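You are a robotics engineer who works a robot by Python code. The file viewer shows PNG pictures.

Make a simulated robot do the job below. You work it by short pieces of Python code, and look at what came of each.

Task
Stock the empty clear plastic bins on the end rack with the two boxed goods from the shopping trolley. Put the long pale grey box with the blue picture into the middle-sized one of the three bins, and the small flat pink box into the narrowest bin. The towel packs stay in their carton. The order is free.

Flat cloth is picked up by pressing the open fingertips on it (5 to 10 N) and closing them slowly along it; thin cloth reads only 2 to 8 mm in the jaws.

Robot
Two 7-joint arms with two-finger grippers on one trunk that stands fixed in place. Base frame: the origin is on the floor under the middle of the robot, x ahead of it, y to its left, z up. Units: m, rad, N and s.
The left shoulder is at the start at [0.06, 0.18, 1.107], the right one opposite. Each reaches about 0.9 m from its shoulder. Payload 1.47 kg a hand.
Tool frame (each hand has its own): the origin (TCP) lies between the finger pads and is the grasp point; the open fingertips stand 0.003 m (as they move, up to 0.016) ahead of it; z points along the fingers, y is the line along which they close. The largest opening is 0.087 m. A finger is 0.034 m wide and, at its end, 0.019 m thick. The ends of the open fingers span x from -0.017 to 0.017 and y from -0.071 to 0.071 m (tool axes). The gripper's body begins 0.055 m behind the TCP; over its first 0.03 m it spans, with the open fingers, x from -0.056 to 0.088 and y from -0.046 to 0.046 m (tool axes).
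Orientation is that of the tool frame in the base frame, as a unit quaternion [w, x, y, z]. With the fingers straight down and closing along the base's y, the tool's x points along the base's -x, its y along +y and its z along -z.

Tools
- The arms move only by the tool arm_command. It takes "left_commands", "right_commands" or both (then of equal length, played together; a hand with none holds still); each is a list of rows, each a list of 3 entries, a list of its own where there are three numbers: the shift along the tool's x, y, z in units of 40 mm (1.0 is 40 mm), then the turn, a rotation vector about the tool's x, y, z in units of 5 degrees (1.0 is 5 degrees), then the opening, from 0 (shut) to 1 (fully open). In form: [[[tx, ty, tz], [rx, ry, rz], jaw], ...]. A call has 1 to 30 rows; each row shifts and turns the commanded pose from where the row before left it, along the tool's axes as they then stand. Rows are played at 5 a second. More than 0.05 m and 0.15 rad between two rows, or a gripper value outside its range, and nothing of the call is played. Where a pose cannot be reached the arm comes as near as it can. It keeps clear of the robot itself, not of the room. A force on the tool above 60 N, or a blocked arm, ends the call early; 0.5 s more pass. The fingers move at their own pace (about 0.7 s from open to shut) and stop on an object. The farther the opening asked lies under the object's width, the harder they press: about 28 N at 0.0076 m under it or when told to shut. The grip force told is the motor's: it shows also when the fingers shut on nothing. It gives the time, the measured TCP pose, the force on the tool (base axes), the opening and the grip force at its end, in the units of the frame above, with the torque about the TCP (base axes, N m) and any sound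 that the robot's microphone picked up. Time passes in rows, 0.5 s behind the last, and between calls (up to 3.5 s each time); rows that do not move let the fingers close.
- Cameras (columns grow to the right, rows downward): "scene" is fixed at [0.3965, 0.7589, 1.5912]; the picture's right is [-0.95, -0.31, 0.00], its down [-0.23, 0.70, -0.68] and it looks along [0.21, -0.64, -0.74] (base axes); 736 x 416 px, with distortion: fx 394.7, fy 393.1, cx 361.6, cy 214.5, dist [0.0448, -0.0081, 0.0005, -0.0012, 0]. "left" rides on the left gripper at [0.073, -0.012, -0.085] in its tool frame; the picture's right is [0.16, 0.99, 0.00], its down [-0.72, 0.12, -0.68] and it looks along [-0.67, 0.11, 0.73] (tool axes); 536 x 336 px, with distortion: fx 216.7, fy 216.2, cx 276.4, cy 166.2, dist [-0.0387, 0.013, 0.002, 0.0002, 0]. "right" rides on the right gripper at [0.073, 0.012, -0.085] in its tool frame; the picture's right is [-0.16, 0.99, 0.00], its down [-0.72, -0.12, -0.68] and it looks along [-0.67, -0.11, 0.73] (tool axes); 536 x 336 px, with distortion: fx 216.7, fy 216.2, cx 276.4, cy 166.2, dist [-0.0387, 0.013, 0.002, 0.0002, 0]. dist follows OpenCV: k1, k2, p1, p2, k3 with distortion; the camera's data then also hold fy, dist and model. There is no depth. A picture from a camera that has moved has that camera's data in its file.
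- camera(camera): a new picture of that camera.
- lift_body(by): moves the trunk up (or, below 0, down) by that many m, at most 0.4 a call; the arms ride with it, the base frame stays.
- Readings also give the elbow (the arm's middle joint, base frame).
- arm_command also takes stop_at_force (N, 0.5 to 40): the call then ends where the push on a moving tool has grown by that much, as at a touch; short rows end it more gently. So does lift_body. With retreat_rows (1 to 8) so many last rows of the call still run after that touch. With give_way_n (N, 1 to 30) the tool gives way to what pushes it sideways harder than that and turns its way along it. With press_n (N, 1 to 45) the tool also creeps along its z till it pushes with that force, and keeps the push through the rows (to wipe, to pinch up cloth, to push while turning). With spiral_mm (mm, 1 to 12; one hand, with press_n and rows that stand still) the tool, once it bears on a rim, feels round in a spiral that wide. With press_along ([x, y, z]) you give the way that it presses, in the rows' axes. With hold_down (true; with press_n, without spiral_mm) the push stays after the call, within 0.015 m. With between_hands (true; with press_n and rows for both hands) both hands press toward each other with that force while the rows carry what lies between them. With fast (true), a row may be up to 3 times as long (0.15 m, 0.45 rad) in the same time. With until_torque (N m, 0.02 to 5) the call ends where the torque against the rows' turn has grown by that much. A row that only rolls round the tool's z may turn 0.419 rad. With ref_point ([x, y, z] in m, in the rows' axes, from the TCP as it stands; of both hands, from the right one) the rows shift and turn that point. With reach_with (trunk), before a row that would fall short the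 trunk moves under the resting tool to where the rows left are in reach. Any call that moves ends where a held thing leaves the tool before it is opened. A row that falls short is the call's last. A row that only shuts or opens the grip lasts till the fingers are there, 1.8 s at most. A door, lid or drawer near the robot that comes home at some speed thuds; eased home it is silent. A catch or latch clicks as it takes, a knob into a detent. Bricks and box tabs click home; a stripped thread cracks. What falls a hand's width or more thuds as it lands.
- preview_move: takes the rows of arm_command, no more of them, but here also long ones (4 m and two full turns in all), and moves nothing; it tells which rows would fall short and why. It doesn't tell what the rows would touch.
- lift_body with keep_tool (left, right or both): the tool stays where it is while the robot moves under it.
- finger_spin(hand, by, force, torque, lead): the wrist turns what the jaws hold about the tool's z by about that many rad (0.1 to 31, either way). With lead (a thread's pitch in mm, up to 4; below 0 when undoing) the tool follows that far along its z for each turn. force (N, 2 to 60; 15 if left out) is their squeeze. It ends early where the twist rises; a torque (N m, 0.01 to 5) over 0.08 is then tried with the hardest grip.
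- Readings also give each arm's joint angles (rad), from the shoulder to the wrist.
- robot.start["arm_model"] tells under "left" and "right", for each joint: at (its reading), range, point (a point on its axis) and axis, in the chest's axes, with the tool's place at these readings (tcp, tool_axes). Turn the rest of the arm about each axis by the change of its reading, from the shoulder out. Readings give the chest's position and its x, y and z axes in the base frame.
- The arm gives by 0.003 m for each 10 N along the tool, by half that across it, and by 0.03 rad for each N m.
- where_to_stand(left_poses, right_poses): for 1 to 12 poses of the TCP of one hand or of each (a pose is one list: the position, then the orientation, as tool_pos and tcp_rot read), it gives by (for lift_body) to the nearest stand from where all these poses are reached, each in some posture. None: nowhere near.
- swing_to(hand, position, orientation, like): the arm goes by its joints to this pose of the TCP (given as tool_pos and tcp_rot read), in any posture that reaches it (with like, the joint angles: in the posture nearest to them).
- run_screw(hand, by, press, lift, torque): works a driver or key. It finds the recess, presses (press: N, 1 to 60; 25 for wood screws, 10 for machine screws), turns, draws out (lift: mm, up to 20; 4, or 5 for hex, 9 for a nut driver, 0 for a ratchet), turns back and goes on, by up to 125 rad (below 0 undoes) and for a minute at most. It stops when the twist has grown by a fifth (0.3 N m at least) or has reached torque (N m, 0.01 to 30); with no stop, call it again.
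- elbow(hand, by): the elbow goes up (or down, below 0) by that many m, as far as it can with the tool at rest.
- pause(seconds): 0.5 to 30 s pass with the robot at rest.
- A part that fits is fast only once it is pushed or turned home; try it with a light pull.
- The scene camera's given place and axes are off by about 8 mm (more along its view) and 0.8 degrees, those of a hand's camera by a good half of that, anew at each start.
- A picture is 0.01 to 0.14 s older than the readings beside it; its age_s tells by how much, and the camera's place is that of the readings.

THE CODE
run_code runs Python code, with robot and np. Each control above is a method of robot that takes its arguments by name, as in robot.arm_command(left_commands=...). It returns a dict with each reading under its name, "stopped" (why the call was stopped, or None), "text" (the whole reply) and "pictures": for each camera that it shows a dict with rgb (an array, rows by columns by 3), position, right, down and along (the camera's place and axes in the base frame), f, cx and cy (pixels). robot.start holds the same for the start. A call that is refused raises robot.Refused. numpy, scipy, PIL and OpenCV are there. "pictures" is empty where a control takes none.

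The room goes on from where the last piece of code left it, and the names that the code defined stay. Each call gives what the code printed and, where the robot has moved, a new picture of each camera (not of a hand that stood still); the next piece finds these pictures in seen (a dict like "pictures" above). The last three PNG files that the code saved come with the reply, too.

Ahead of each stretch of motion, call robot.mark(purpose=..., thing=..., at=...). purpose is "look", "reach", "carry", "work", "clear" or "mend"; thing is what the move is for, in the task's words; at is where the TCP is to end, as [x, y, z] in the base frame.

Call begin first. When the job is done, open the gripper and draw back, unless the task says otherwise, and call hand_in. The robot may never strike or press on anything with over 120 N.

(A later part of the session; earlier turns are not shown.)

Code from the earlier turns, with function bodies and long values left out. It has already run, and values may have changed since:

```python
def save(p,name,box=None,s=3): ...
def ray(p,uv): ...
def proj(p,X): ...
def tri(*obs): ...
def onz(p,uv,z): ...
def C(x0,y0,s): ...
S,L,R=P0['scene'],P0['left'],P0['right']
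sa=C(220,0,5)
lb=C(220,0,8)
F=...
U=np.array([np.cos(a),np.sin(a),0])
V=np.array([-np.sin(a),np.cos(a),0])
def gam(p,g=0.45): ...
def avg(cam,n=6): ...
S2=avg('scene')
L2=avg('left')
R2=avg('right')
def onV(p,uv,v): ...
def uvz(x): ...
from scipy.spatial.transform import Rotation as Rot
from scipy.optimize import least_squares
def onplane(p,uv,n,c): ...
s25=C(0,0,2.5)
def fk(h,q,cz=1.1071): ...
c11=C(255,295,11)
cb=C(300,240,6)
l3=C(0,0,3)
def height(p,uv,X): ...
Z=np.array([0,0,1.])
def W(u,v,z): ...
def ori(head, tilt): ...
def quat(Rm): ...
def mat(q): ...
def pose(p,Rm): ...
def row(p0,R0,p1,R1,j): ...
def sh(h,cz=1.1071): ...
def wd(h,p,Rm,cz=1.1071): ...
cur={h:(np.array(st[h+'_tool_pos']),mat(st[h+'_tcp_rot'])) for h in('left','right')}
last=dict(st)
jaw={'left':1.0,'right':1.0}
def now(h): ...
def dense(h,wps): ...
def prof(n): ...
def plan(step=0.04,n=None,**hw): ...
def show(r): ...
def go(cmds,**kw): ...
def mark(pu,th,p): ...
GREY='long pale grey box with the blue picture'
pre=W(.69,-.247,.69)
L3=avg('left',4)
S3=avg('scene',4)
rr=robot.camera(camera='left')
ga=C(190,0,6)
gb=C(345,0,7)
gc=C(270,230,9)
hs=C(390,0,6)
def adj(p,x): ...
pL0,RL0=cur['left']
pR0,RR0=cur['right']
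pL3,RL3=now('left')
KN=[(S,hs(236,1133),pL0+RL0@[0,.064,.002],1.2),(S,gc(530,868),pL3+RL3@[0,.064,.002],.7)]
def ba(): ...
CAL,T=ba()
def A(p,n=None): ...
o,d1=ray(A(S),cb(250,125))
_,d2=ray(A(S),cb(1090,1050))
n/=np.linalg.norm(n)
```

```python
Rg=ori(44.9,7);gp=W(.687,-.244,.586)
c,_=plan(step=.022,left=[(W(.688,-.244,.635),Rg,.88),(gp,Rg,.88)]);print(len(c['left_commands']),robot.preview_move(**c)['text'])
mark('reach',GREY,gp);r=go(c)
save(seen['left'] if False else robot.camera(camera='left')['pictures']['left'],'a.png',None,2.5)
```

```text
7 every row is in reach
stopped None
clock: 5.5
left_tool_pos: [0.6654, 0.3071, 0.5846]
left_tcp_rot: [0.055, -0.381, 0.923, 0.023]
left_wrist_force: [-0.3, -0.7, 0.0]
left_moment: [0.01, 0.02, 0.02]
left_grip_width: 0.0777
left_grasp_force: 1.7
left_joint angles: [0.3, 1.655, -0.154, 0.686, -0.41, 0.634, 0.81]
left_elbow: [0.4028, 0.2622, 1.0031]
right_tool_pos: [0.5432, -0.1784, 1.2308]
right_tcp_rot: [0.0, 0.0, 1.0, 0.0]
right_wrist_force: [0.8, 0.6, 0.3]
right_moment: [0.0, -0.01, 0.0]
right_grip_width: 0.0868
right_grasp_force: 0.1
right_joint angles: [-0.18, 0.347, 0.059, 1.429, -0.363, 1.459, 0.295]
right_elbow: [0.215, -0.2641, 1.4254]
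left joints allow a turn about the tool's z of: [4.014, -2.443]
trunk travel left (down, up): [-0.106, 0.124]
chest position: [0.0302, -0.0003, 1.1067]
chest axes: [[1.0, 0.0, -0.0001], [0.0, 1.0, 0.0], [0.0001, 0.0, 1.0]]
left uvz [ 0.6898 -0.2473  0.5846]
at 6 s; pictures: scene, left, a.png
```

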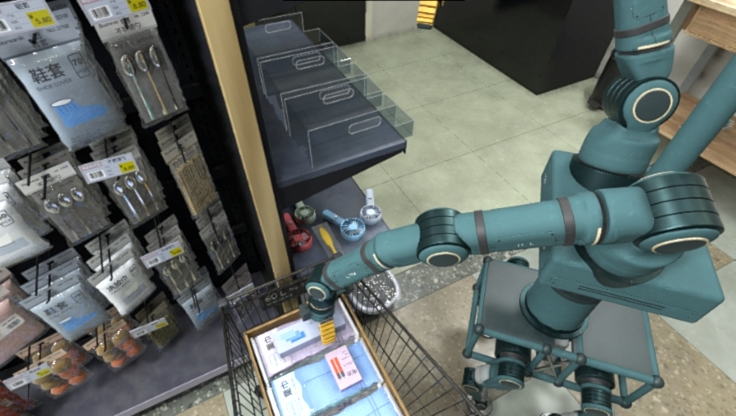

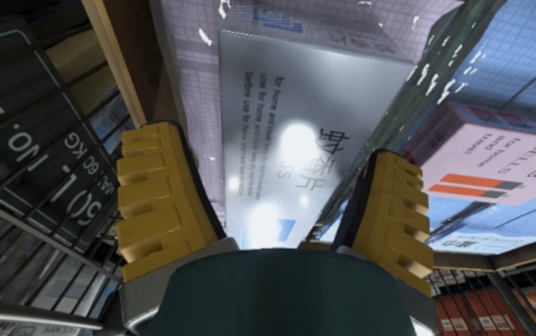

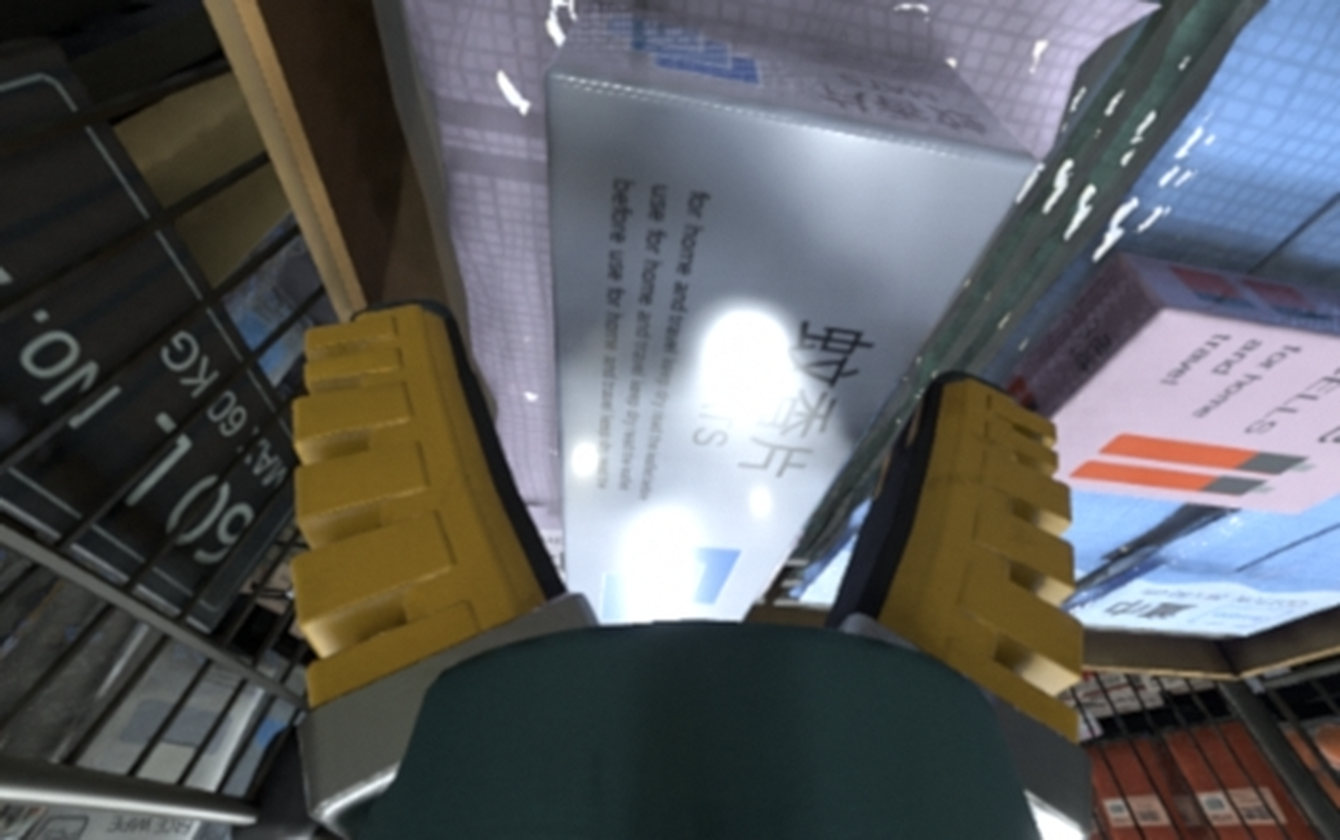

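```python
L4=dict(seen['left']);L4['name']='left'
F['grey1'].append((L4,s25(548,75)));F['grey2'].append((L4,s25(1040,160)));F['pink1'].append((L4,s25(1163,308)));F['pink3'].append((L4,s25(1298,512)))
CAL,T=ba()
for k in T:
    if k[:4] in('grey','pink'): print(k,uvz(T[k]))
print(height(A(L4),s25(940,62),T['grey2']),height(A(L4),s25(1120,250),T['pink1']))
# commanded pose: integrate the rows
def integ(p,Rm,rows):
    for t,w,j in rows:
        p=p+Rm@(np.array(t)*.04);Rm=Rm@Rot.from_rotvec(np.radians(np.array(w)*5)).as_matrix()
    return p,Rm
CM={'left':integ(pre,ori(44.5,10),c['left_commands']),'right':cur['right']}
print('cmd',uvz(CM['left'][0]))
def meas(h): return np.array(last[h+'_tool_pos']),mat(last[h+'_tcp_rot'])
def now(h): return CM[h]
def go(cmds,**kw):
    r=robot.arm_command(**cmds,**kw);show(r)
    for k,v in cmds.items():
        h=k.split('_')[0];jaw[h]=v[-1][2]
        CM[h]=integ(*CM[h],v) if not r['stopped'] else meas(h)
        print(h,'meas',uvz(meas(h)[0]),'cmd',uvz(CM[h][0]),'rot err',np.degrees(Rot.from_matrix(CM[h][1].T@meas(h)[1]).as_rotvec()))
    return r
gp=W(.688,-.2445,.585);p,Rm=now('left')
mark('reach',GREY,gp)
r=go({'left_commands':[row(p,Rm,gp,Rm,.8),[[0,0,0],[0,0,0],.7],[[0,0,0],[0,0,0],.58],[[0,0,0],[0,0,0],.58]]})
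```

```text
[[-0.0063  0.0024  0.001   0.0015  0.0089  0.0017]
 [-0.0033 -0.0058 -0.0021 -0.0077  0.0047 -0.0064]
 [ 0.0008  0.0014  0.0028  0.0002  0.0009  0.0004]] 0.9063557399801528 [-0.9257  0.1942 -2.1167 -0.2501]
grey1 [ 0.6259 -0.2789  0.5902]
grey2 [ 0.6251 -0.217   0.5875]
grey3 [ 0.8118 -0.2145  0.5916]
grey4 [ 0.8117 -0.2761  0.5929]
pink1 [ 0.65   -0.1667  0.5746]
pink2 [ 0.6473 -0.0668  0.5764]
pink3 [ 0.7071 -0.0659  0.575 ]
pink4 [ 0.7081 -0.1659  0.5769]
0.5456573810174538 0.5559058999475308
cmd [ 0.6903 -0.2461  0.5847]
stopped None
clock: 7.2
left_tool_pos: [0.663, 0.3074, 0.585]
left_tcp_rot: [0.053, -0.382, 0.923, 0.022]
left_wrist_force: [-0.1, 0.1, 0.0]
left_mean force: [0.02, -0.05, -0.04]
left_moment: [-0.01, 0.03, 0.02]
left_grip_width: 0.0607
left_grasp_force: 23.0
left_joint angles: [0.298, 1.644, -0.157, 0.714, -0.41, 0.62, 0.817]
left_elbow: [0.4021, 0.2626, 1.01]
right_tool_pos: [0.5432, -0.1783, 1.2308]
right_tcp_rot: [0.0, 0.0, 1.0, 0.0]
right_wrist_force: [0.1, 0.7, 0.5]
right_mean force: [0.3, -0.02, -0.01]
right_moment: [-0.01, 0.03, -0.04]
right_grip_width: 0.0868
right_grasp_force: 0.1
right_joint angles: [-0.18, 0.347, 0.059, 1.429, -0.363, 1.459, 0.295]
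right_elbow: [0.215, -0.2641, 1.4254]
left joints allow a turn about the tool's z of: [4.014, -2.618]
trunk travel left (down, up): [-0.106, 0.124]
chest position: [0.0302, -0.0003, 1.1067]
chest axes: [[1.0, 0.0, -0.0001], [0.0, 1.0, 0.0], [0.0001, 0.0, 1.0]]
left meas [ 0.6883 -0.2454  0.585 ] cmd [ 0.688  -0.2445  0.585 ] rot err [ 0.0624  0.5377 -0.0464]
at 7 s; pictures: scene, left
```

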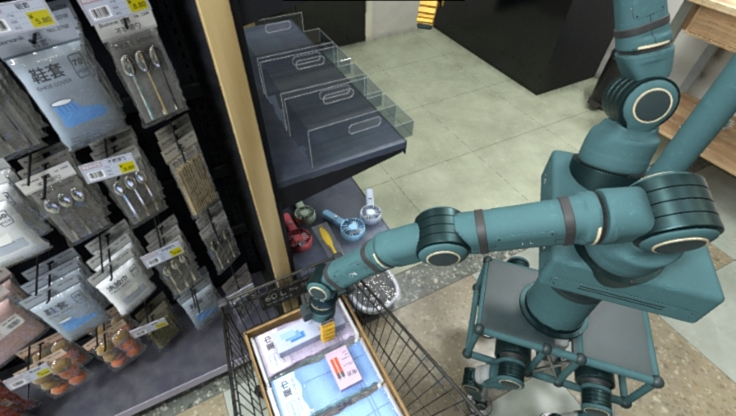

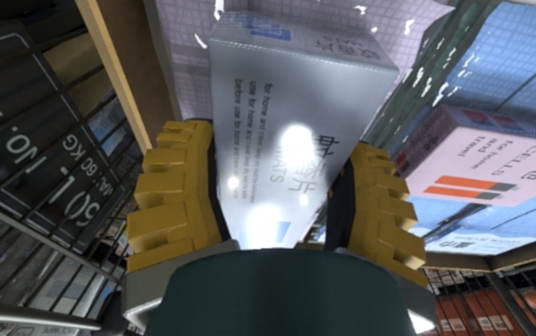

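```python
L5=avg('left',4);L5['name']='left'
save(gam(L5,.6),'a.png',(110,0,450,260),4)
def intool(p,uv,pose_,ax=0,val=.017):
    o,d=ray(p,uv);o=pose_[1].T@(o-pose_[0]);d=pose_[1].T@d;return o+d*(val-o[ax])/d[ax]
for q in [(150,125),(128,126),(398,157),(420,166)]: print('open',intool(A(L),q,(pL0,RL0)))
for q in [(212,120),(360,141)]: print('now',intool(A(L5),q,meas('left')))
for q in [(392,109),(148,143)]: print('R open',intool(A(R),q,(pR0,RR0)),intool(R,q,(pR0,RR0)))
```

```text
open [ 0.017 -0.064 -0.001]
open [ 0.017  -0.0722 -0.0039]
open [0.017  0.0575 0.0006]
open [ 0.017   0.0676 -0.0044]
now [ 0.017  -0.0386  0.0139]
now [0.017  0.0409 0.014 ]
R open [0.017  0.054  0.0019] [0.017  0.056  0.0058]
R open [ 0.017  -0.063   0.0017] [ 0.017  -0.0676  0.0055]
at 7 s; pictures: a.png
```

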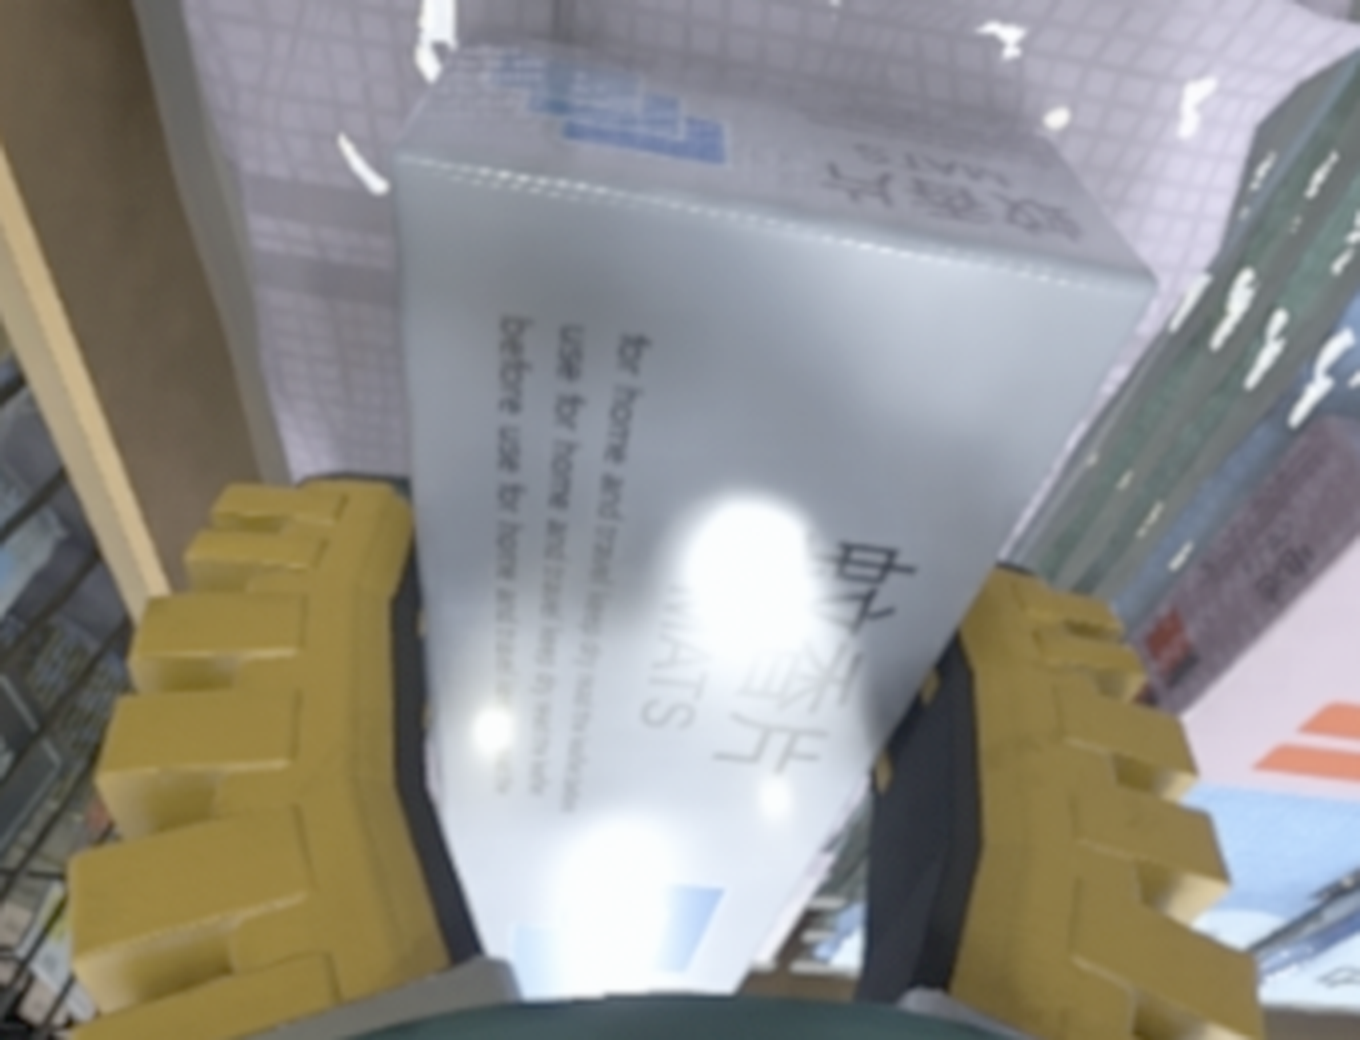

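```python
pG,RG=meas('left')
boxL={k:RG.T@(T[k]-pG) for k in('grey1','grey2','grey3','grey4')}
hp=np.array([.43,.125,1.04]);RH=ori(-95,7)
c,ps=plan(step=.04,left=[(W(.684,-.243,.68),ori(42,7)),(W(.63,-.23,.80),ori(12,7)),(hp,RH)])
pv=robot.preview_move(**c)['text'];print(len(c['left_commands']),pv)
if 'every row' in pv:
    mark('carry',GREY,hp);r=go(c)
```

```text
24 every row is in reach
stopped None
clock: 12.5
left_tool_pos: [0.4299, 0.1258, 1.0419]
left_tcp_rot: [0.041, 0.736, 0.674, -0.045]
left_wrist_force: [-0.2, -0.2, -0.6]
left_moment: [0.02, -0.03, 0.0]
left_grip_width: 0.0607
left_grasp_force: 23.5
left_joint angles: [0.342, 0.323, 0.611, 2.173, -0.545, 0.852, -1.011]
left_elbow: [0.2043, 0.3195, 1.4131]
right_tool_pos: [0.5432, -0.1783, 1.2308]
right_tcp_rot: [0.0, 0.0, 1.0, 0.0]
right_wrist_force: [-0.1, 0.1, 0.6]
right_moment: [0.0, 0.02, 0.03]
right_grip_width: 0.0868
right_grasp_force: 0.1
right_joint angles: [-0.18, 0.347, 0.059, 1.431, -0.363, 1.457, 0.295]
right_elbow: [0.215, -0.2641, 1.4254]
left joints allow a turn about the tool's z of: [2.618, -4.363]
trunk travel left (down, up): [-0.106, 0.124]
chest position: [0.0302, -0.0002, 1.1072]
chest axes: [[1.0, 0.0, -0.0001], [0.0, 1.0, -0.0001], [0.0001, 0.0001, 1.0]]
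left meas [ 0.3948 -0.2116  1.0419] cmd [ 0.3943 -0.2122  1.04  ] rot err [0.022  0.0186 0.0342]
at 12 s; pictures: scene, left
```

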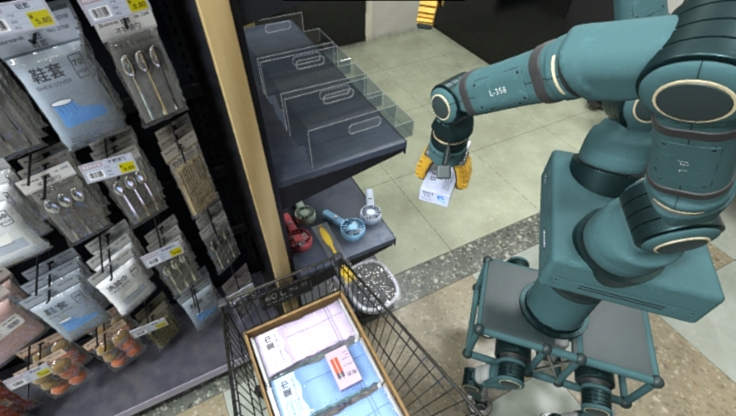

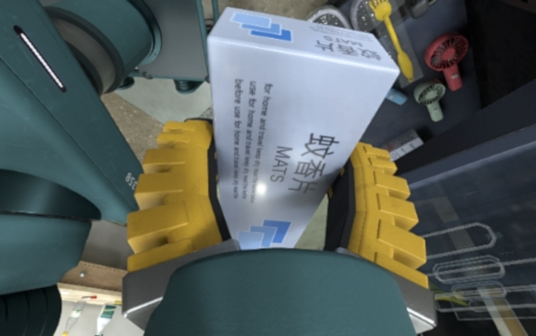

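```python
L6=avg('left',4);L6['name']='left';S6=avg('scene',4);S6['name']='scene';R6=avg('right',4);R6['name']='right'
pH,RHm=meas('left')
B={k:pH+RHm@v for k,v in boxL.items()}
for k in B: print(k,B[k],proj(A(L6),B[k]),proj(A(S6),B[k]),proj(A(L5),T[k]))
b=np.array([np.cos(np.radians(-95)),np.sin(np.radians(-95)),0])
RR=ori(85,22);gr=pH+b*.097+Z*(-.006)
prer=gr-RR[:,2]*.075-b*.01
c,_=plan(step=.045,right=[(prer,RR),(gr,RR)]);print(gr,robot.preview_move(**c)['text'])
for pl in [W(.355,-.74,.962),W(.36,-.74,.962)]:
    print(wd('right',pl,ori(45,22)),robot.preview_move(right_commands=[row(*now('right'),gr,RR,1),row(gr,RR,pl,ori(45,22),1)])['text'])
save(gam(L6,.6),'a.png',(400,120,536,336),5)
save(S6,'b.png',(390,110,500,220),8)
save(R6,'c.png',None,2)
```

```text
grey1 [0.4026 0.1912 1.0466] [[206.8534  28.341 ]] [[449.4464 197.752 ]] [[206.8228  36.6558]]
grey2 [0.4643 0.186  1.044 ] [[404.5174  62.5034]] [[418.6331 190.1872]] [[404.9067  69.3468]]
grey3 [ 0.4489 -0.      1.0494] [[287.9371 257.2026]] [[443.005  136.0074]] [[288.6083 259.5243]]
grey4 [0.3876 0.006  1.0506] [[222.7862 253.4009]] [[470.1035 142.1527]] [[223.5281 255.7719]]
[0.4214 0.0292 1.0359] every row is in reach
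0.6784950498603686 every row is in reach
0.6812053196144209 every row is in reach
at 12 s; pictures: scene, a.png, b.png, c.png
```

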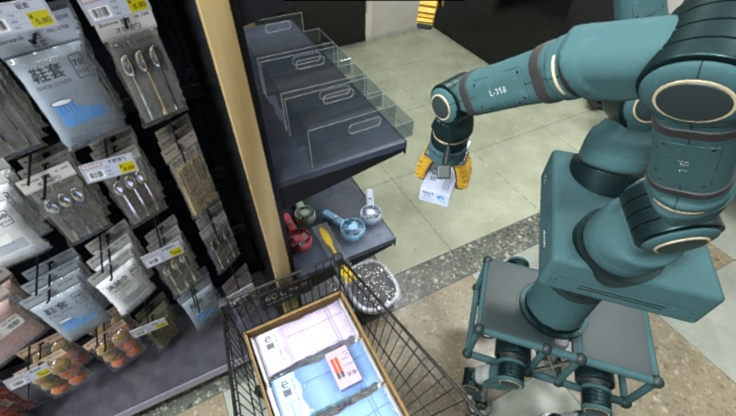

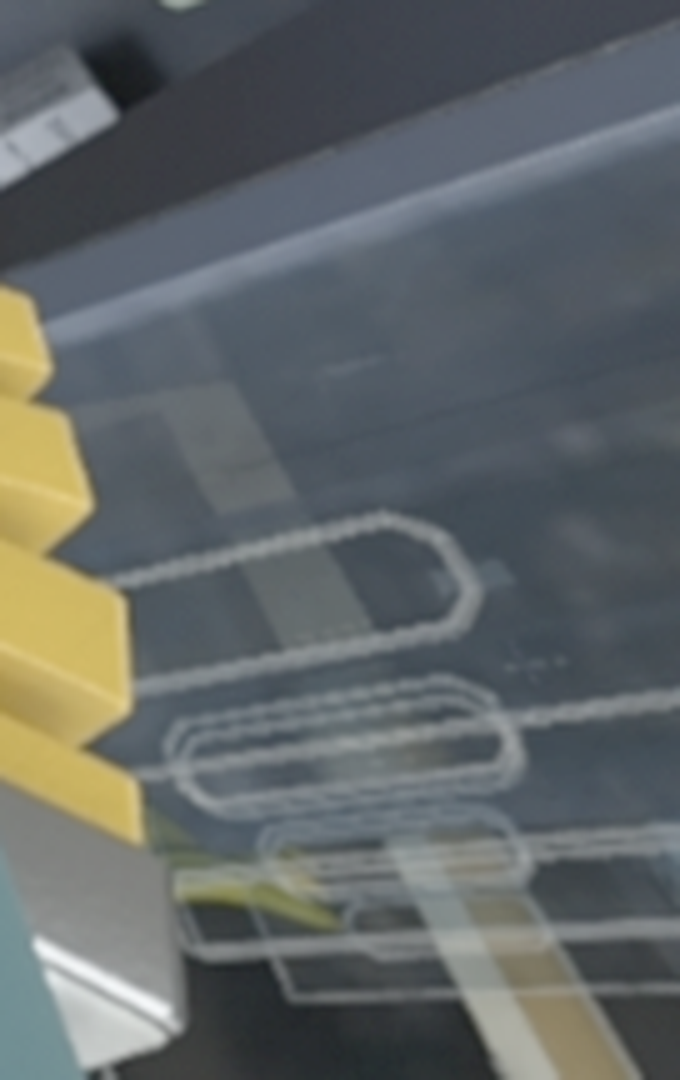

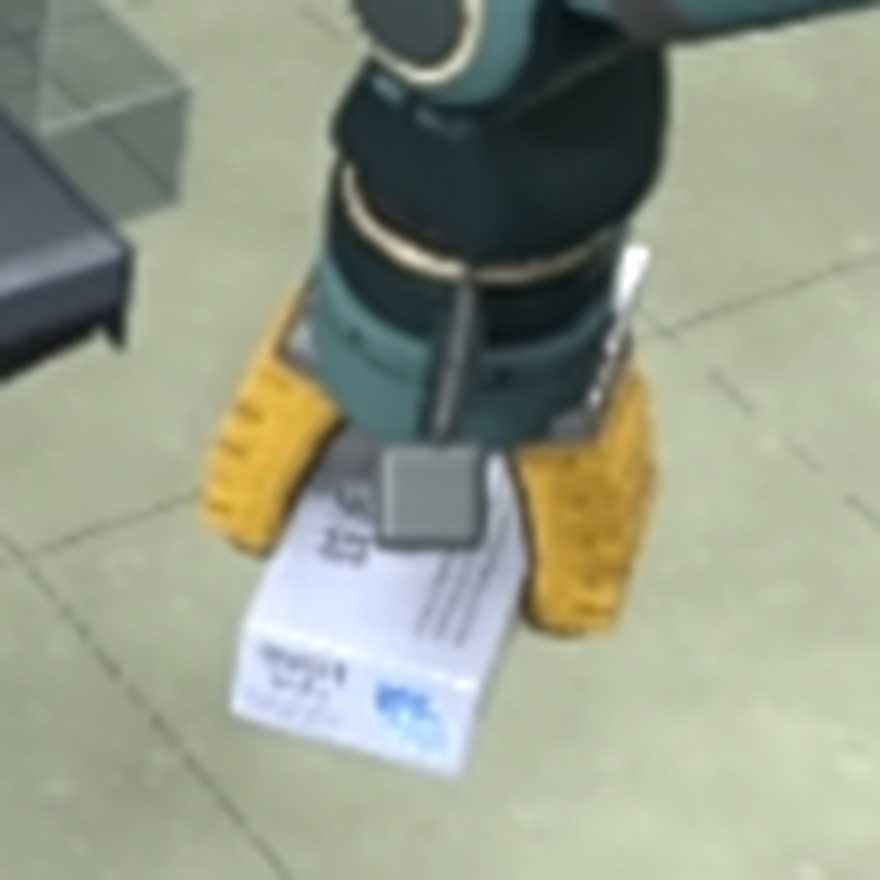

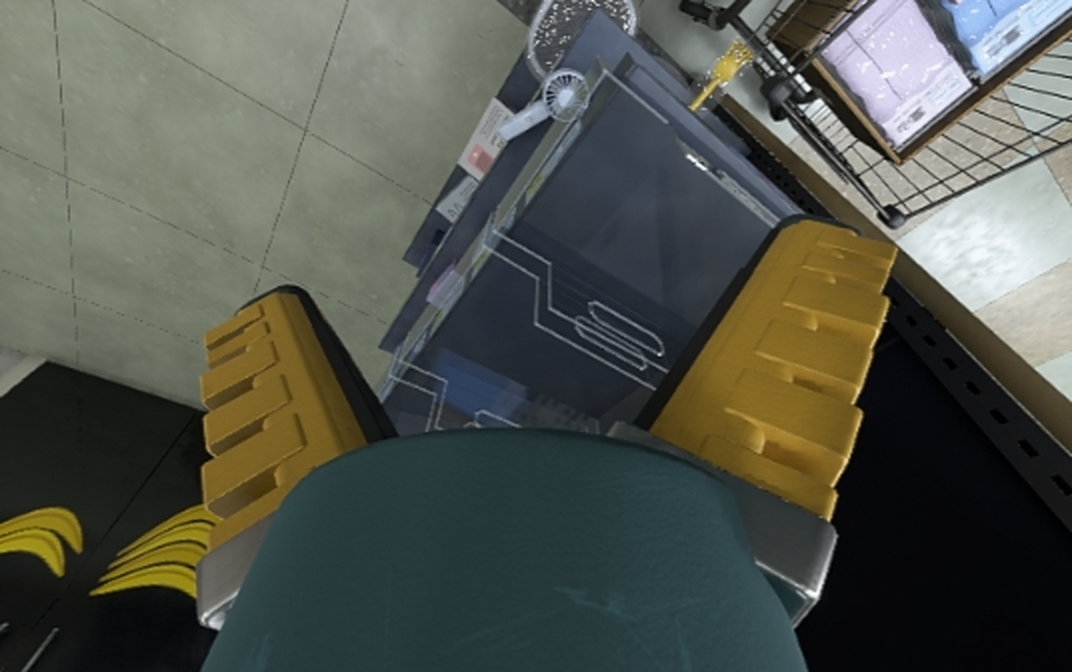

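```python
prer=gr-RR[:,2]*.055+b*.02
c,_=plan(step=.045,right=[(prer,RR)]);pv=robot.preview_move(**c)['text'];print(len(c['right_commands']),pv)
if 'every row' in pv:
    mark('reach',GREY,prer);r=go(c)
    R7=avg('right',4);R7['name']='right';save(R7,'a.png',None,3)
    S7=avg('scene',3);S7['name']='scene';save(S7,'b.png',(380,0,560,220),5)
```

```text
13 every row is in reach
stopped None
clock: 15.5
left_tool_pos: [0.4312, 0.1249, 1.0407]
left_tcp_rot: [0.041, 0.736, 0.675, -0.045]
left_wrist_force: [0.0, -0.4, -1.2]
left_moment: [0.06, 0.0, -0.02]
left_grip_width: 0.0607
left_grasp_force: 23.5
left_joint angles: [0.342, 0.323, 0.609, 2.173, -0.546, 0.85, -1.009]
left_elbow: [0.2073, 0.319, 1.4141]
right_tool_pos: [0.4184, -0.0112, 1.0866]
right_tcp_rot: [0.142, -0.663, 0.724, 0.126]
right_wrist_force: [-0.5, -0.5, -0.2]
right_moment: [-0.03, 0.0, 0.01]
right_grip_width: 0.0868
right_grasp_force: 0.0
right_joint angles: [-0.051, 0.272, 0.387, 2.162, -0.143, 0.682, -0.956]
right_elbow: [0.1886, -0.2796, 1.4318]
right joints allow a turn about the tool's z of: [5.061, -2.967]
trunk travel left (down, up): [-0.106, 0.124]
chest position: [0.0303, -0.0002, 1.1072]
chest axes: [[1.0, 0.0, -0.0002], [0.0, 1.0, -0.0001], [0.0002, 0.0001, 1.0]]
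right meas [ 0.2906 -0.3012  1.0866] cmd [ 0.2902 -0.301   1.0869] rot err [ 0.3485  0.1132 -0.0313]
at 16 s; pictures: scene, right, a.png, b.png
```

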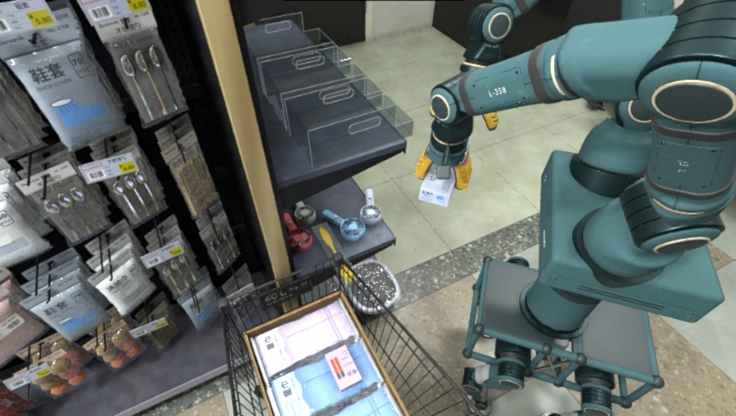

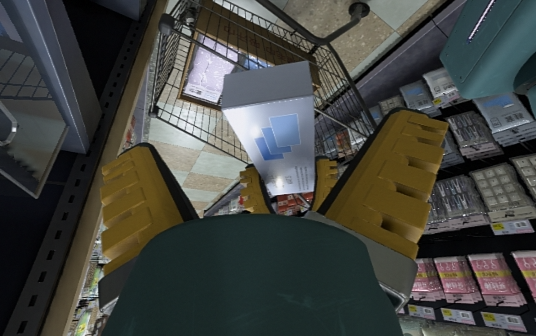

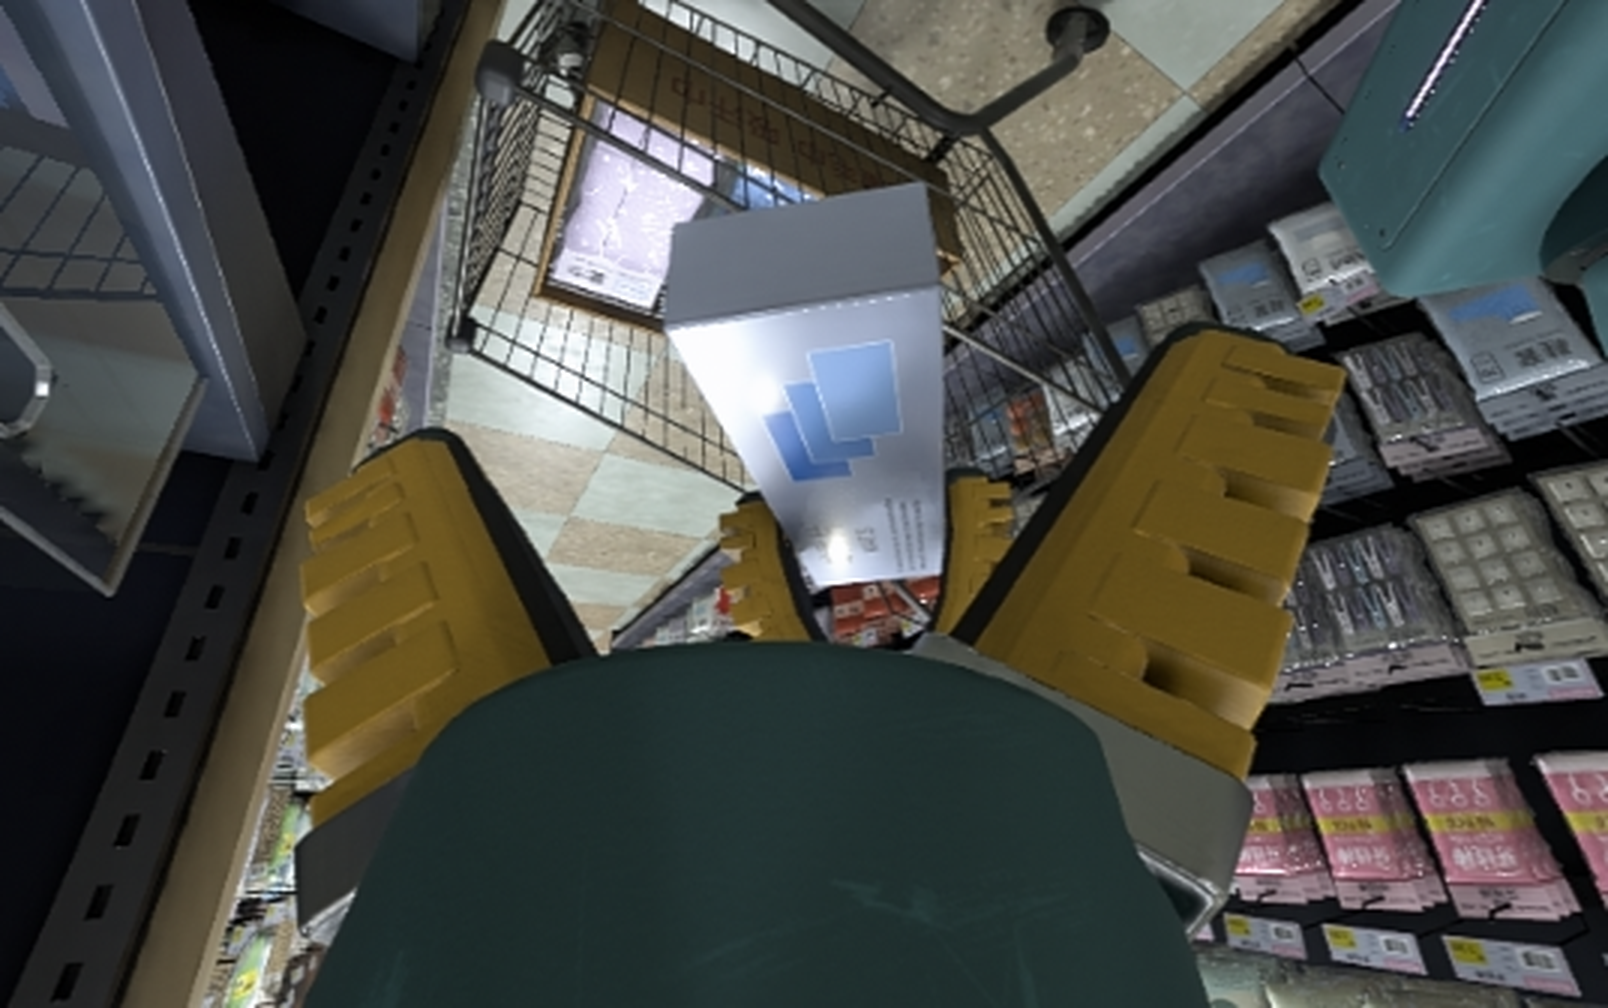

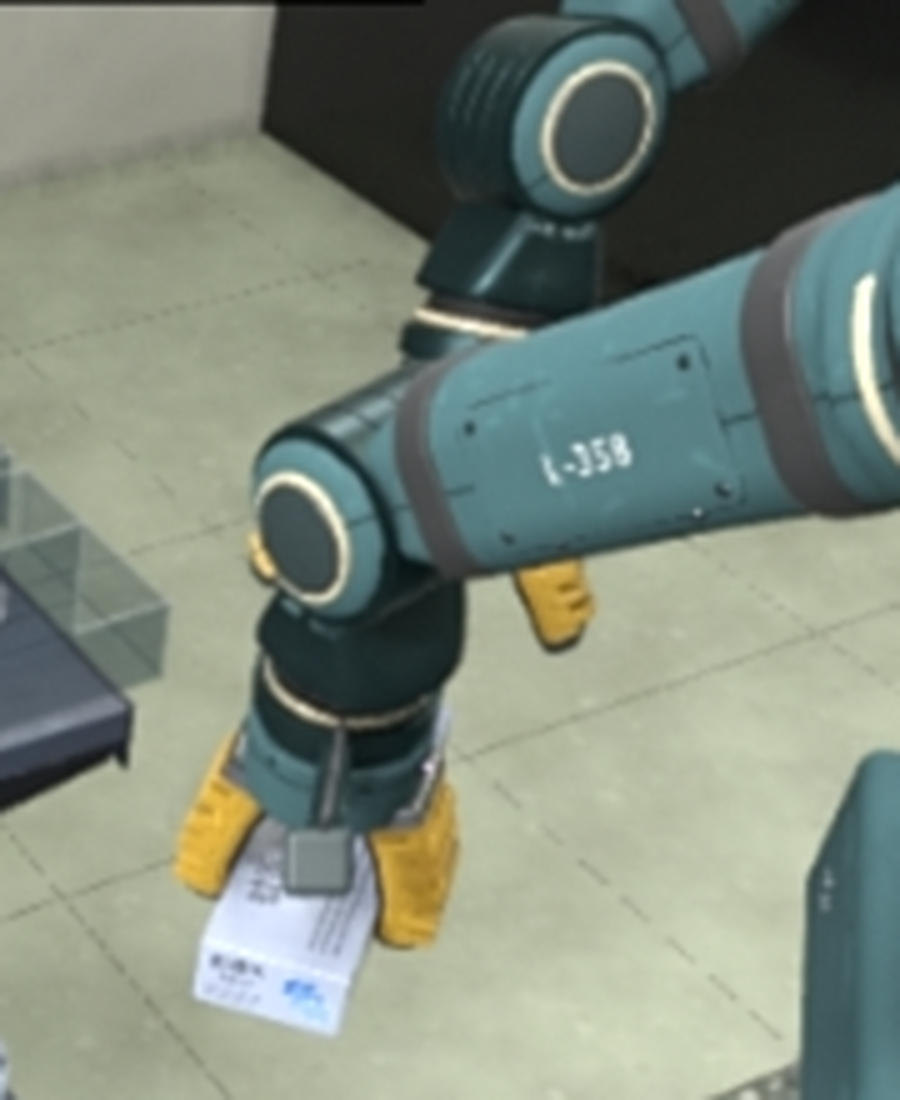

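```python
s7=C(380,0,5);s6=C(390,110,8)
L7=avg('left',3);L7['name']='left'
F['trolley1'].append((R7,l3(497,70)));F['trolley2'].append((R7,l3(460,337)));F['carton2'].append((R7,l3(533,295)))
F['w1 topback']=[(S,sa(442,657)),(R7,l3(108,594))];F['w1 botback']=[(S,sa(463,838)),(R7,l3(203,378))]
F['h1']=[(S7,s7(350,982)),(R7,l3(943,573)),(L7,(207,37))];F['h2']=[(S7,s7(201,945)),(R7,l3(815,587)),(L7,(400,69))]
pR7,RR7=meas('right')
KN.append((S7,s7(556,648),pR7+RR7@[0,.062,.003],1.5))
CAL,T=ba()
for k in T: print(k,uvz(T[k]))
print(T['h1'],T['h2'],np.linalg.norm(T['h1']-T['h2']))
for z in (1.04,1.044,1.048):
    a1=onz(A(R7),l3(664,330),z);a2=onz(A(R7),l3(940,284),z)
    print(z,a1,a2,np.linalg.norm(a1-a2),(a1+a2)/2,height(A(R7),l3(675,226),a1),height(A(R7),l3(924,181),a2))
print(meas('left')[0]+b*.123)
```

```text
[[-0.004   0.0057 -0.0014  0.0039  0.004  -0.0078]
 [-0.0003 -0.0035 -0.0013 -0.0034  0.0057 -0.0126]
 [ 0.0055  0.0066  0.0052  0.0016  0.     -0.0143]] 0.9557142461148393 [-0.7789 -0.3982 -2.0826 -1.5228 -0.6375  0.8834]
w1 lowfront [ 0.2919 -0.4862  0.9828]
w1 step [ 0.3545 -0.4761  0.9883]
w2 lowfront [ 0.298  -0.6393  0.9797]
w2 step [ 0.3566 -0.6357  0.981 ]
w2 topfront [ 0.3567 -0.633   1.0495]
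w3 lowfront [ 0.2987 -0.6553  0.9829]
w3 step [ 0.3563 -0.6542  0.9837]
w3 topfront [ 0.3565 -0.6534  1.0481]
w4 lowfront [ 0.2986 -0.8401  0.985 ]
w4 step [ 0.3561 -0.8388  0.9862]
w4 topfront [ 0.3579 -0.8365  1.0505]
w5 lowfront [ 0.2986 -0.8659  0.989 ]
w5 step [ 0.3563 -0.8639  0.9893]
w2 topback [ 0.5982 -0.6198  1.0508]
w3 topback [ 0.5988 -0.644   1.0524]
w4 topback [ 0.598  -0.8309  1.0516]
w5 topback [ 0.5994 -0.8519  1.0527]
shelf corner [ 0.3209 -0.467   0.9378]
grey1 [ 0.627  -0.2757  0.5922]
grey2 [ 0.6258 -0.2147  0.5895]
grey3 [ 0.8128 -0.211   0.5916]
grey4 [ 0.8114 -0.2726  0.5944]
pink1 [ 0.6502 -0.1647  0.576 ]
pink2 [ 0.647  -0.065   0.5772]
pink3 [ 0.7068 -0.0636  0.5753]
pink4 [ 0.7084 -0.1632  0.5776]
carton1 [ 0.592  -0.3217  0.5736]
carton2 [ 0.8814 -0.3184  0.575 ]
trolley1 [ 0.5706 -0.389   0.6442]
trolley2 [ 0.9045 -0.3806  0.6495]
pic1 [ 0.7377 -0.2451  0.5904]
pic2 [ 0.7764 -0.2249  0.5909]
pic3 [ 0.7872 -0.2332  0.5924]
w1 topback [ 0.5922 -0.4686  1.0495]
w1 botback [ 0.5911 -0.4702  0.9379]
h1 [ 0.4197 -0.1496  1.0466]
h2 [ 0.4605 -0.1944  1.0472]
[0.4043 0.1875 1.0466] [0.4647 0.1841 1.0472] 0.060551305570303346
1.04 [0.455  0.0053 1.04  ] [0.3908 0.008  1.04  ] 0.06431066463370243 [0.4229 0.0066 1.04  ] 1.0054059621529359 1.0064588855331442
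1.044 [0.4526 0.0011 1.044 ] [0.3909 0.0037 1.044 ] 0.061812759931623294 [0.4217 0.0024 1.044 ] 1.0107496368030777 1.0117616633541626
1.048 [ 0.4502 -0.0031  1.048 ] [ 0.391  -0.0006  1.048 ] 0.05931485522954416 [ 0.4206 -0.0019  1.048 ] 1.0160933114532198 1.0170644411751808
[0.4205 0.0024 1.0407]
at 16 s; pictures: none, as the robot has not moved
```

```python
gr=np.array([.4232,.0283,1.036]);RR=ori(85.5,22)
c,_=plan(step=.02,right=[(gr,RR,.92)]);pv=robot.preview_move(**c)['text'];print(len(c['right_commands']),pv)
still=lambda j:[[0,0,0],[0,0,0],j]
c['right_commands']+=[still(.8),still(.7),still(.58),still(.58)]
if 'every row' in pv:
    mark('reach',GREY,gr);r=go(c)
```

```text
6 every row is in reach
stopped None
clock: 18.5
left_tool_pos: [0.4312, 0.1248, 1.0409]
left_tcp_rot: [0.042, 0.734, 0.676, -0.047]
left_wrist_force: [1.1, -0.3, -0.6]
left_mean force: [1.06, -0.04, -0.63]
left_moment: [-0.05, -0.01, 0.13]
left_grip_width: 0.0604
left_grasp_force: 21.5
left_joint angles: [0.344, 0.323, 0.609, 2.173, -0.545, 0.848, -1.009]
left_elbow: [0.2039, 0.3205, 1.4105]
right_tool_pos: [0.422, 0.0293, 1.0355]
right_tcp_rot: [0.14, -0.667, 0.72, 0.129]
right_wrist_force: [-1.1, -0.1, 0.0]
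right_mean force: [-1.14, 0.02, 0.11]
right_moment: [0.05, -0.01, -0.02]
right_grip_width: 0.0627
right_grasp_force: 22.7
right_joint angles: [-0.147, 0.438, 0.337, 2.159, -0.244, 0.541, -0.843]
right_elbow: [0.2429, -0.2536, 1.4148]
right joints allow a turn about the tool's z of: [5.061, -2.967]
trunk travel left (down, up): [-0.106, 0.124]
chest position: [0.0301, -0.0003, 1.1072]
chest axes: [[1.0, 0.0, 0.0], [0.0, 1.0, 0.0], [0.0, 0.0, 1.0]]
right meas [ 0.3215 -0.2749  1.0355] cmd [ 0.3217 -0.2764  1.036 ] rot err [ 0.0112  0.046  -0.1255]
at 19 s; pictures: scene, right
```

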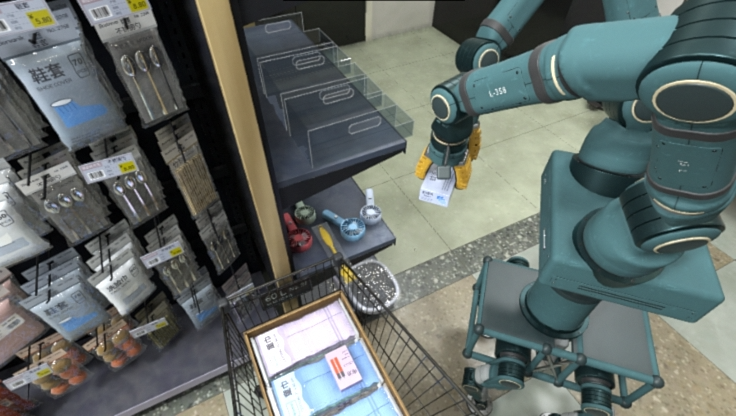

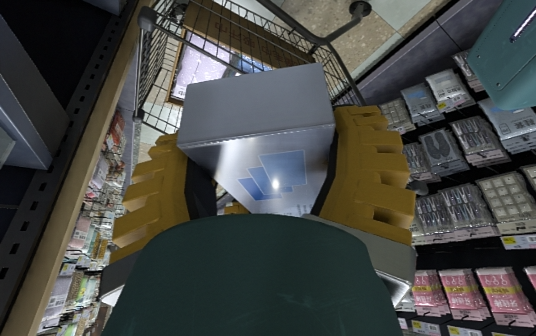

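```python
R8=dict(seen['right']);R8['name']='right'
p,Rm=now('left');jaw['left']=.95
lp=np.array([.445,.235,1.06])
c,_=plan(step=.035,left=[(p-b*.05+Z*.02,Rm,.95),(lp,ori(-88,5),.95)])
c['left_commands']=[still(.85),still(.95)]+c['left_commands']
pv=robot.preview_move(**c)['text'];print(pv)
if 'every row' in pv:
    mark('clear',GREY,lp);r=go(c)
    R9=avg('right',3);R9['name']='right';S9=avg('scene',3);S9['name']='scene'
    save(np.concatenate([gam(R8,.7)[40:230,140:400],gam(R9,.7)[40:230,140:400]],1),'a.png',None,3.5);save(S9,'b.png',(380,0,560,220),5)
```

```text
every row is in reach
stopped None
clock: 21.2
left_tool_pos: [0.4445, 0.2358, 1.061]
left_tcp_rot: [0.034, 0.696, 0.717, -0.031]
left_wrist_force: [0.3, -0.1, 0.0]
left_moment: [0.01, -0.05, 0.02]
left_grip_width: 0.083
left_grasp_force: 1.0
left_joint angles: [0.534, 0.213, 0.539, 2.089, -0.469, 0.918, -1.248]
left_elbow: [0.1636, 0.3342, 1.4209]
right_tool_pos: [0.4224, 0.029, 1.0358]
right_tcp_rot: [0.138, -0.668, 0.72, 0.128]
right_wrist_force: [-1.0, -0.4, -0.4]
right_moment: [-0.06, 0.0, 0.0]
right_grip_width: 0.0631
right_grasp_force: 23.3
right_joint angles: [-0.148, 0.436, 0.333, 2.157, -0.248, 0.545, -0.84]
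right_elbow: [0.2422, -0.2465, 1.4153]
left joints allow a turn about the tool's z of: [2.443, -4.363]
trunk travel left (down, up): [-0.106, 0.124]
chest position: [0.0301, -0.0003, 1.1072]
chest axes: [[1.0, 0.0, 0.0], [0.0, 1.0, 0.0], [0.0, 0.0, 1.0]]
left meas [ 0.4823 -0.1434  1.061 ] cmd [ 0.4821 -0.1443  1.06  ] rot err [-0.138  -0.2705  0.3031]
at 21 s; pictures: scene, left, a.png, b.png
```

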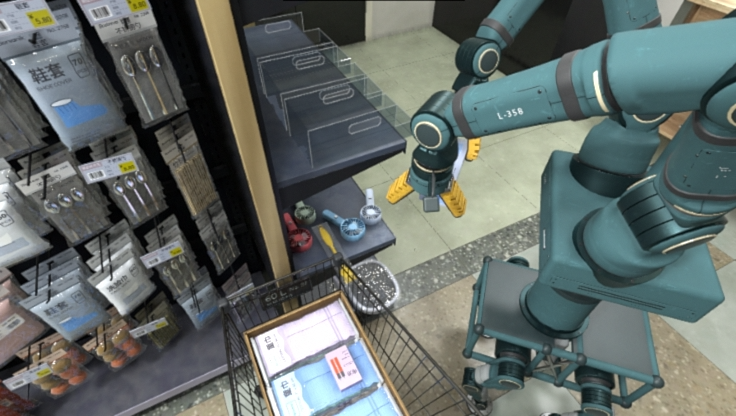

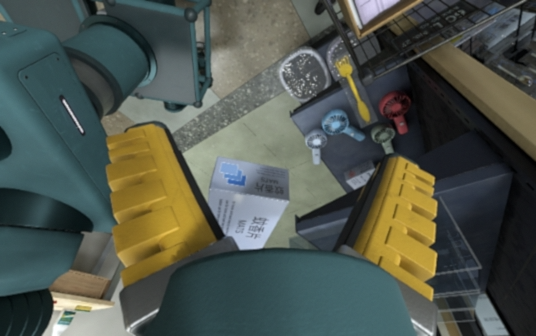

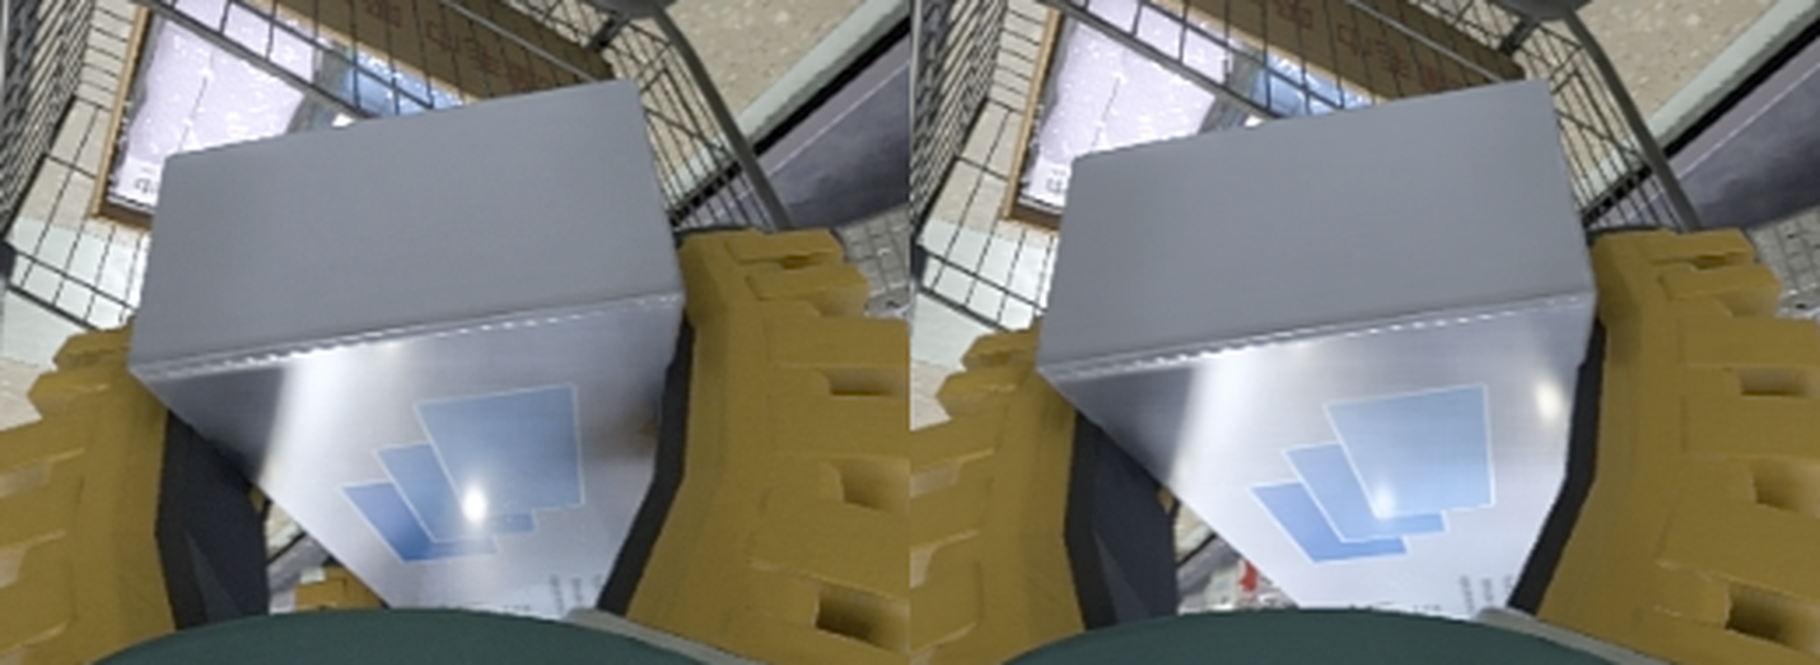

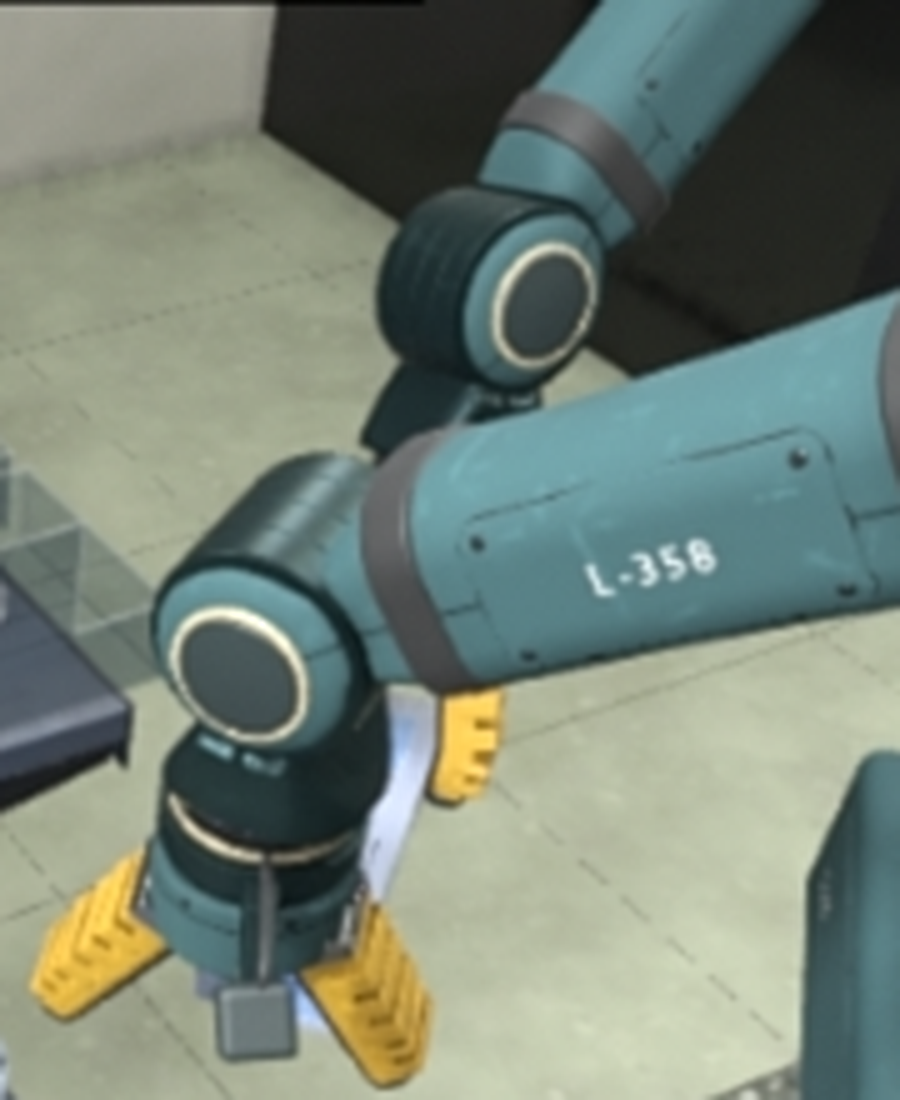

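```python
RB=ori(46,22);ab=W(.34,-.743,1.075)
c,ps=plan(step=.04,right=[(W(.26,-.42,1.095),ori(70,22)),(W(.265,-.60,1.113),ori(52,22)),(W(.31,-.725,1.105),RB),(ab,RB)])
pv=robot.preview_move(**c)['text'];print(len(c['right_commands']),pv)
if 'every row' in pv:
    mark('carry',GREY,ab);r=go(c)
    R10=avg('right',4);R10['name']='right';S10=avg('scene',4);S10['name']='scene'
    save(gam(R10,.7),'a.png',None,3);save(gam(S10,.7),'b.png',(220,0,440,200),5)
```

```text
17 every row is in reach
stopped None
clock: 25.1
left_tool_pos: [0.4447, 0.2362, 1.0609]
left_tcp_rot: [0.034, 0.696, 0.717, -0.031]
left_wrist_force: [0.0, -0.3, -0.4]
left_moment: [0.0, 0.01, 0.0]
left_grip_width: 0.083
left_grasp_force: 0.8
left_joint angles: [0.534, 0.213, 0.539, 2.089, -0.471, 0.918, -1.248]
left_elbow: [0.1636, 0.3342, 1.4209]
right_tool_pos: [0.7647, -0.2927, 1.0768]
right_tcp_rot: [0.175, -0.385, 0.903, 0.074]
right_wrist_force: [-0.8, 0.1, -1.0]
right_moment: [-0.07, 0.06, 0.0]
right_grip_width: 0.0631
right_grasp_force: 23.8
right_joint angles: [0.192, 0.997, 0.122, 0.602, -0.14, 1.278, -0.97]
right_elbow: [0.3832, -0.2918, 1.2419]
right joints allow a turn about the tool's z of: [4.189, -2.094]
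trunk travel left (down, up): [-0.106, 0.124]
chest position: [0.0302, -0.0003, 1.1072]
chest axes: [[1.0, 0.0, -0.0001], [0.0, 1.0, 0.0], [0.0001, 0.0, 1.0]]
right meas [ 0.3403 -0.7448  1.0768] cmd [ 0.34  -0.743  1.075] rot err [-0.0049  0.0912 -0.1817]
at 25 s; pictures: scene, right, a.png, b.png
```

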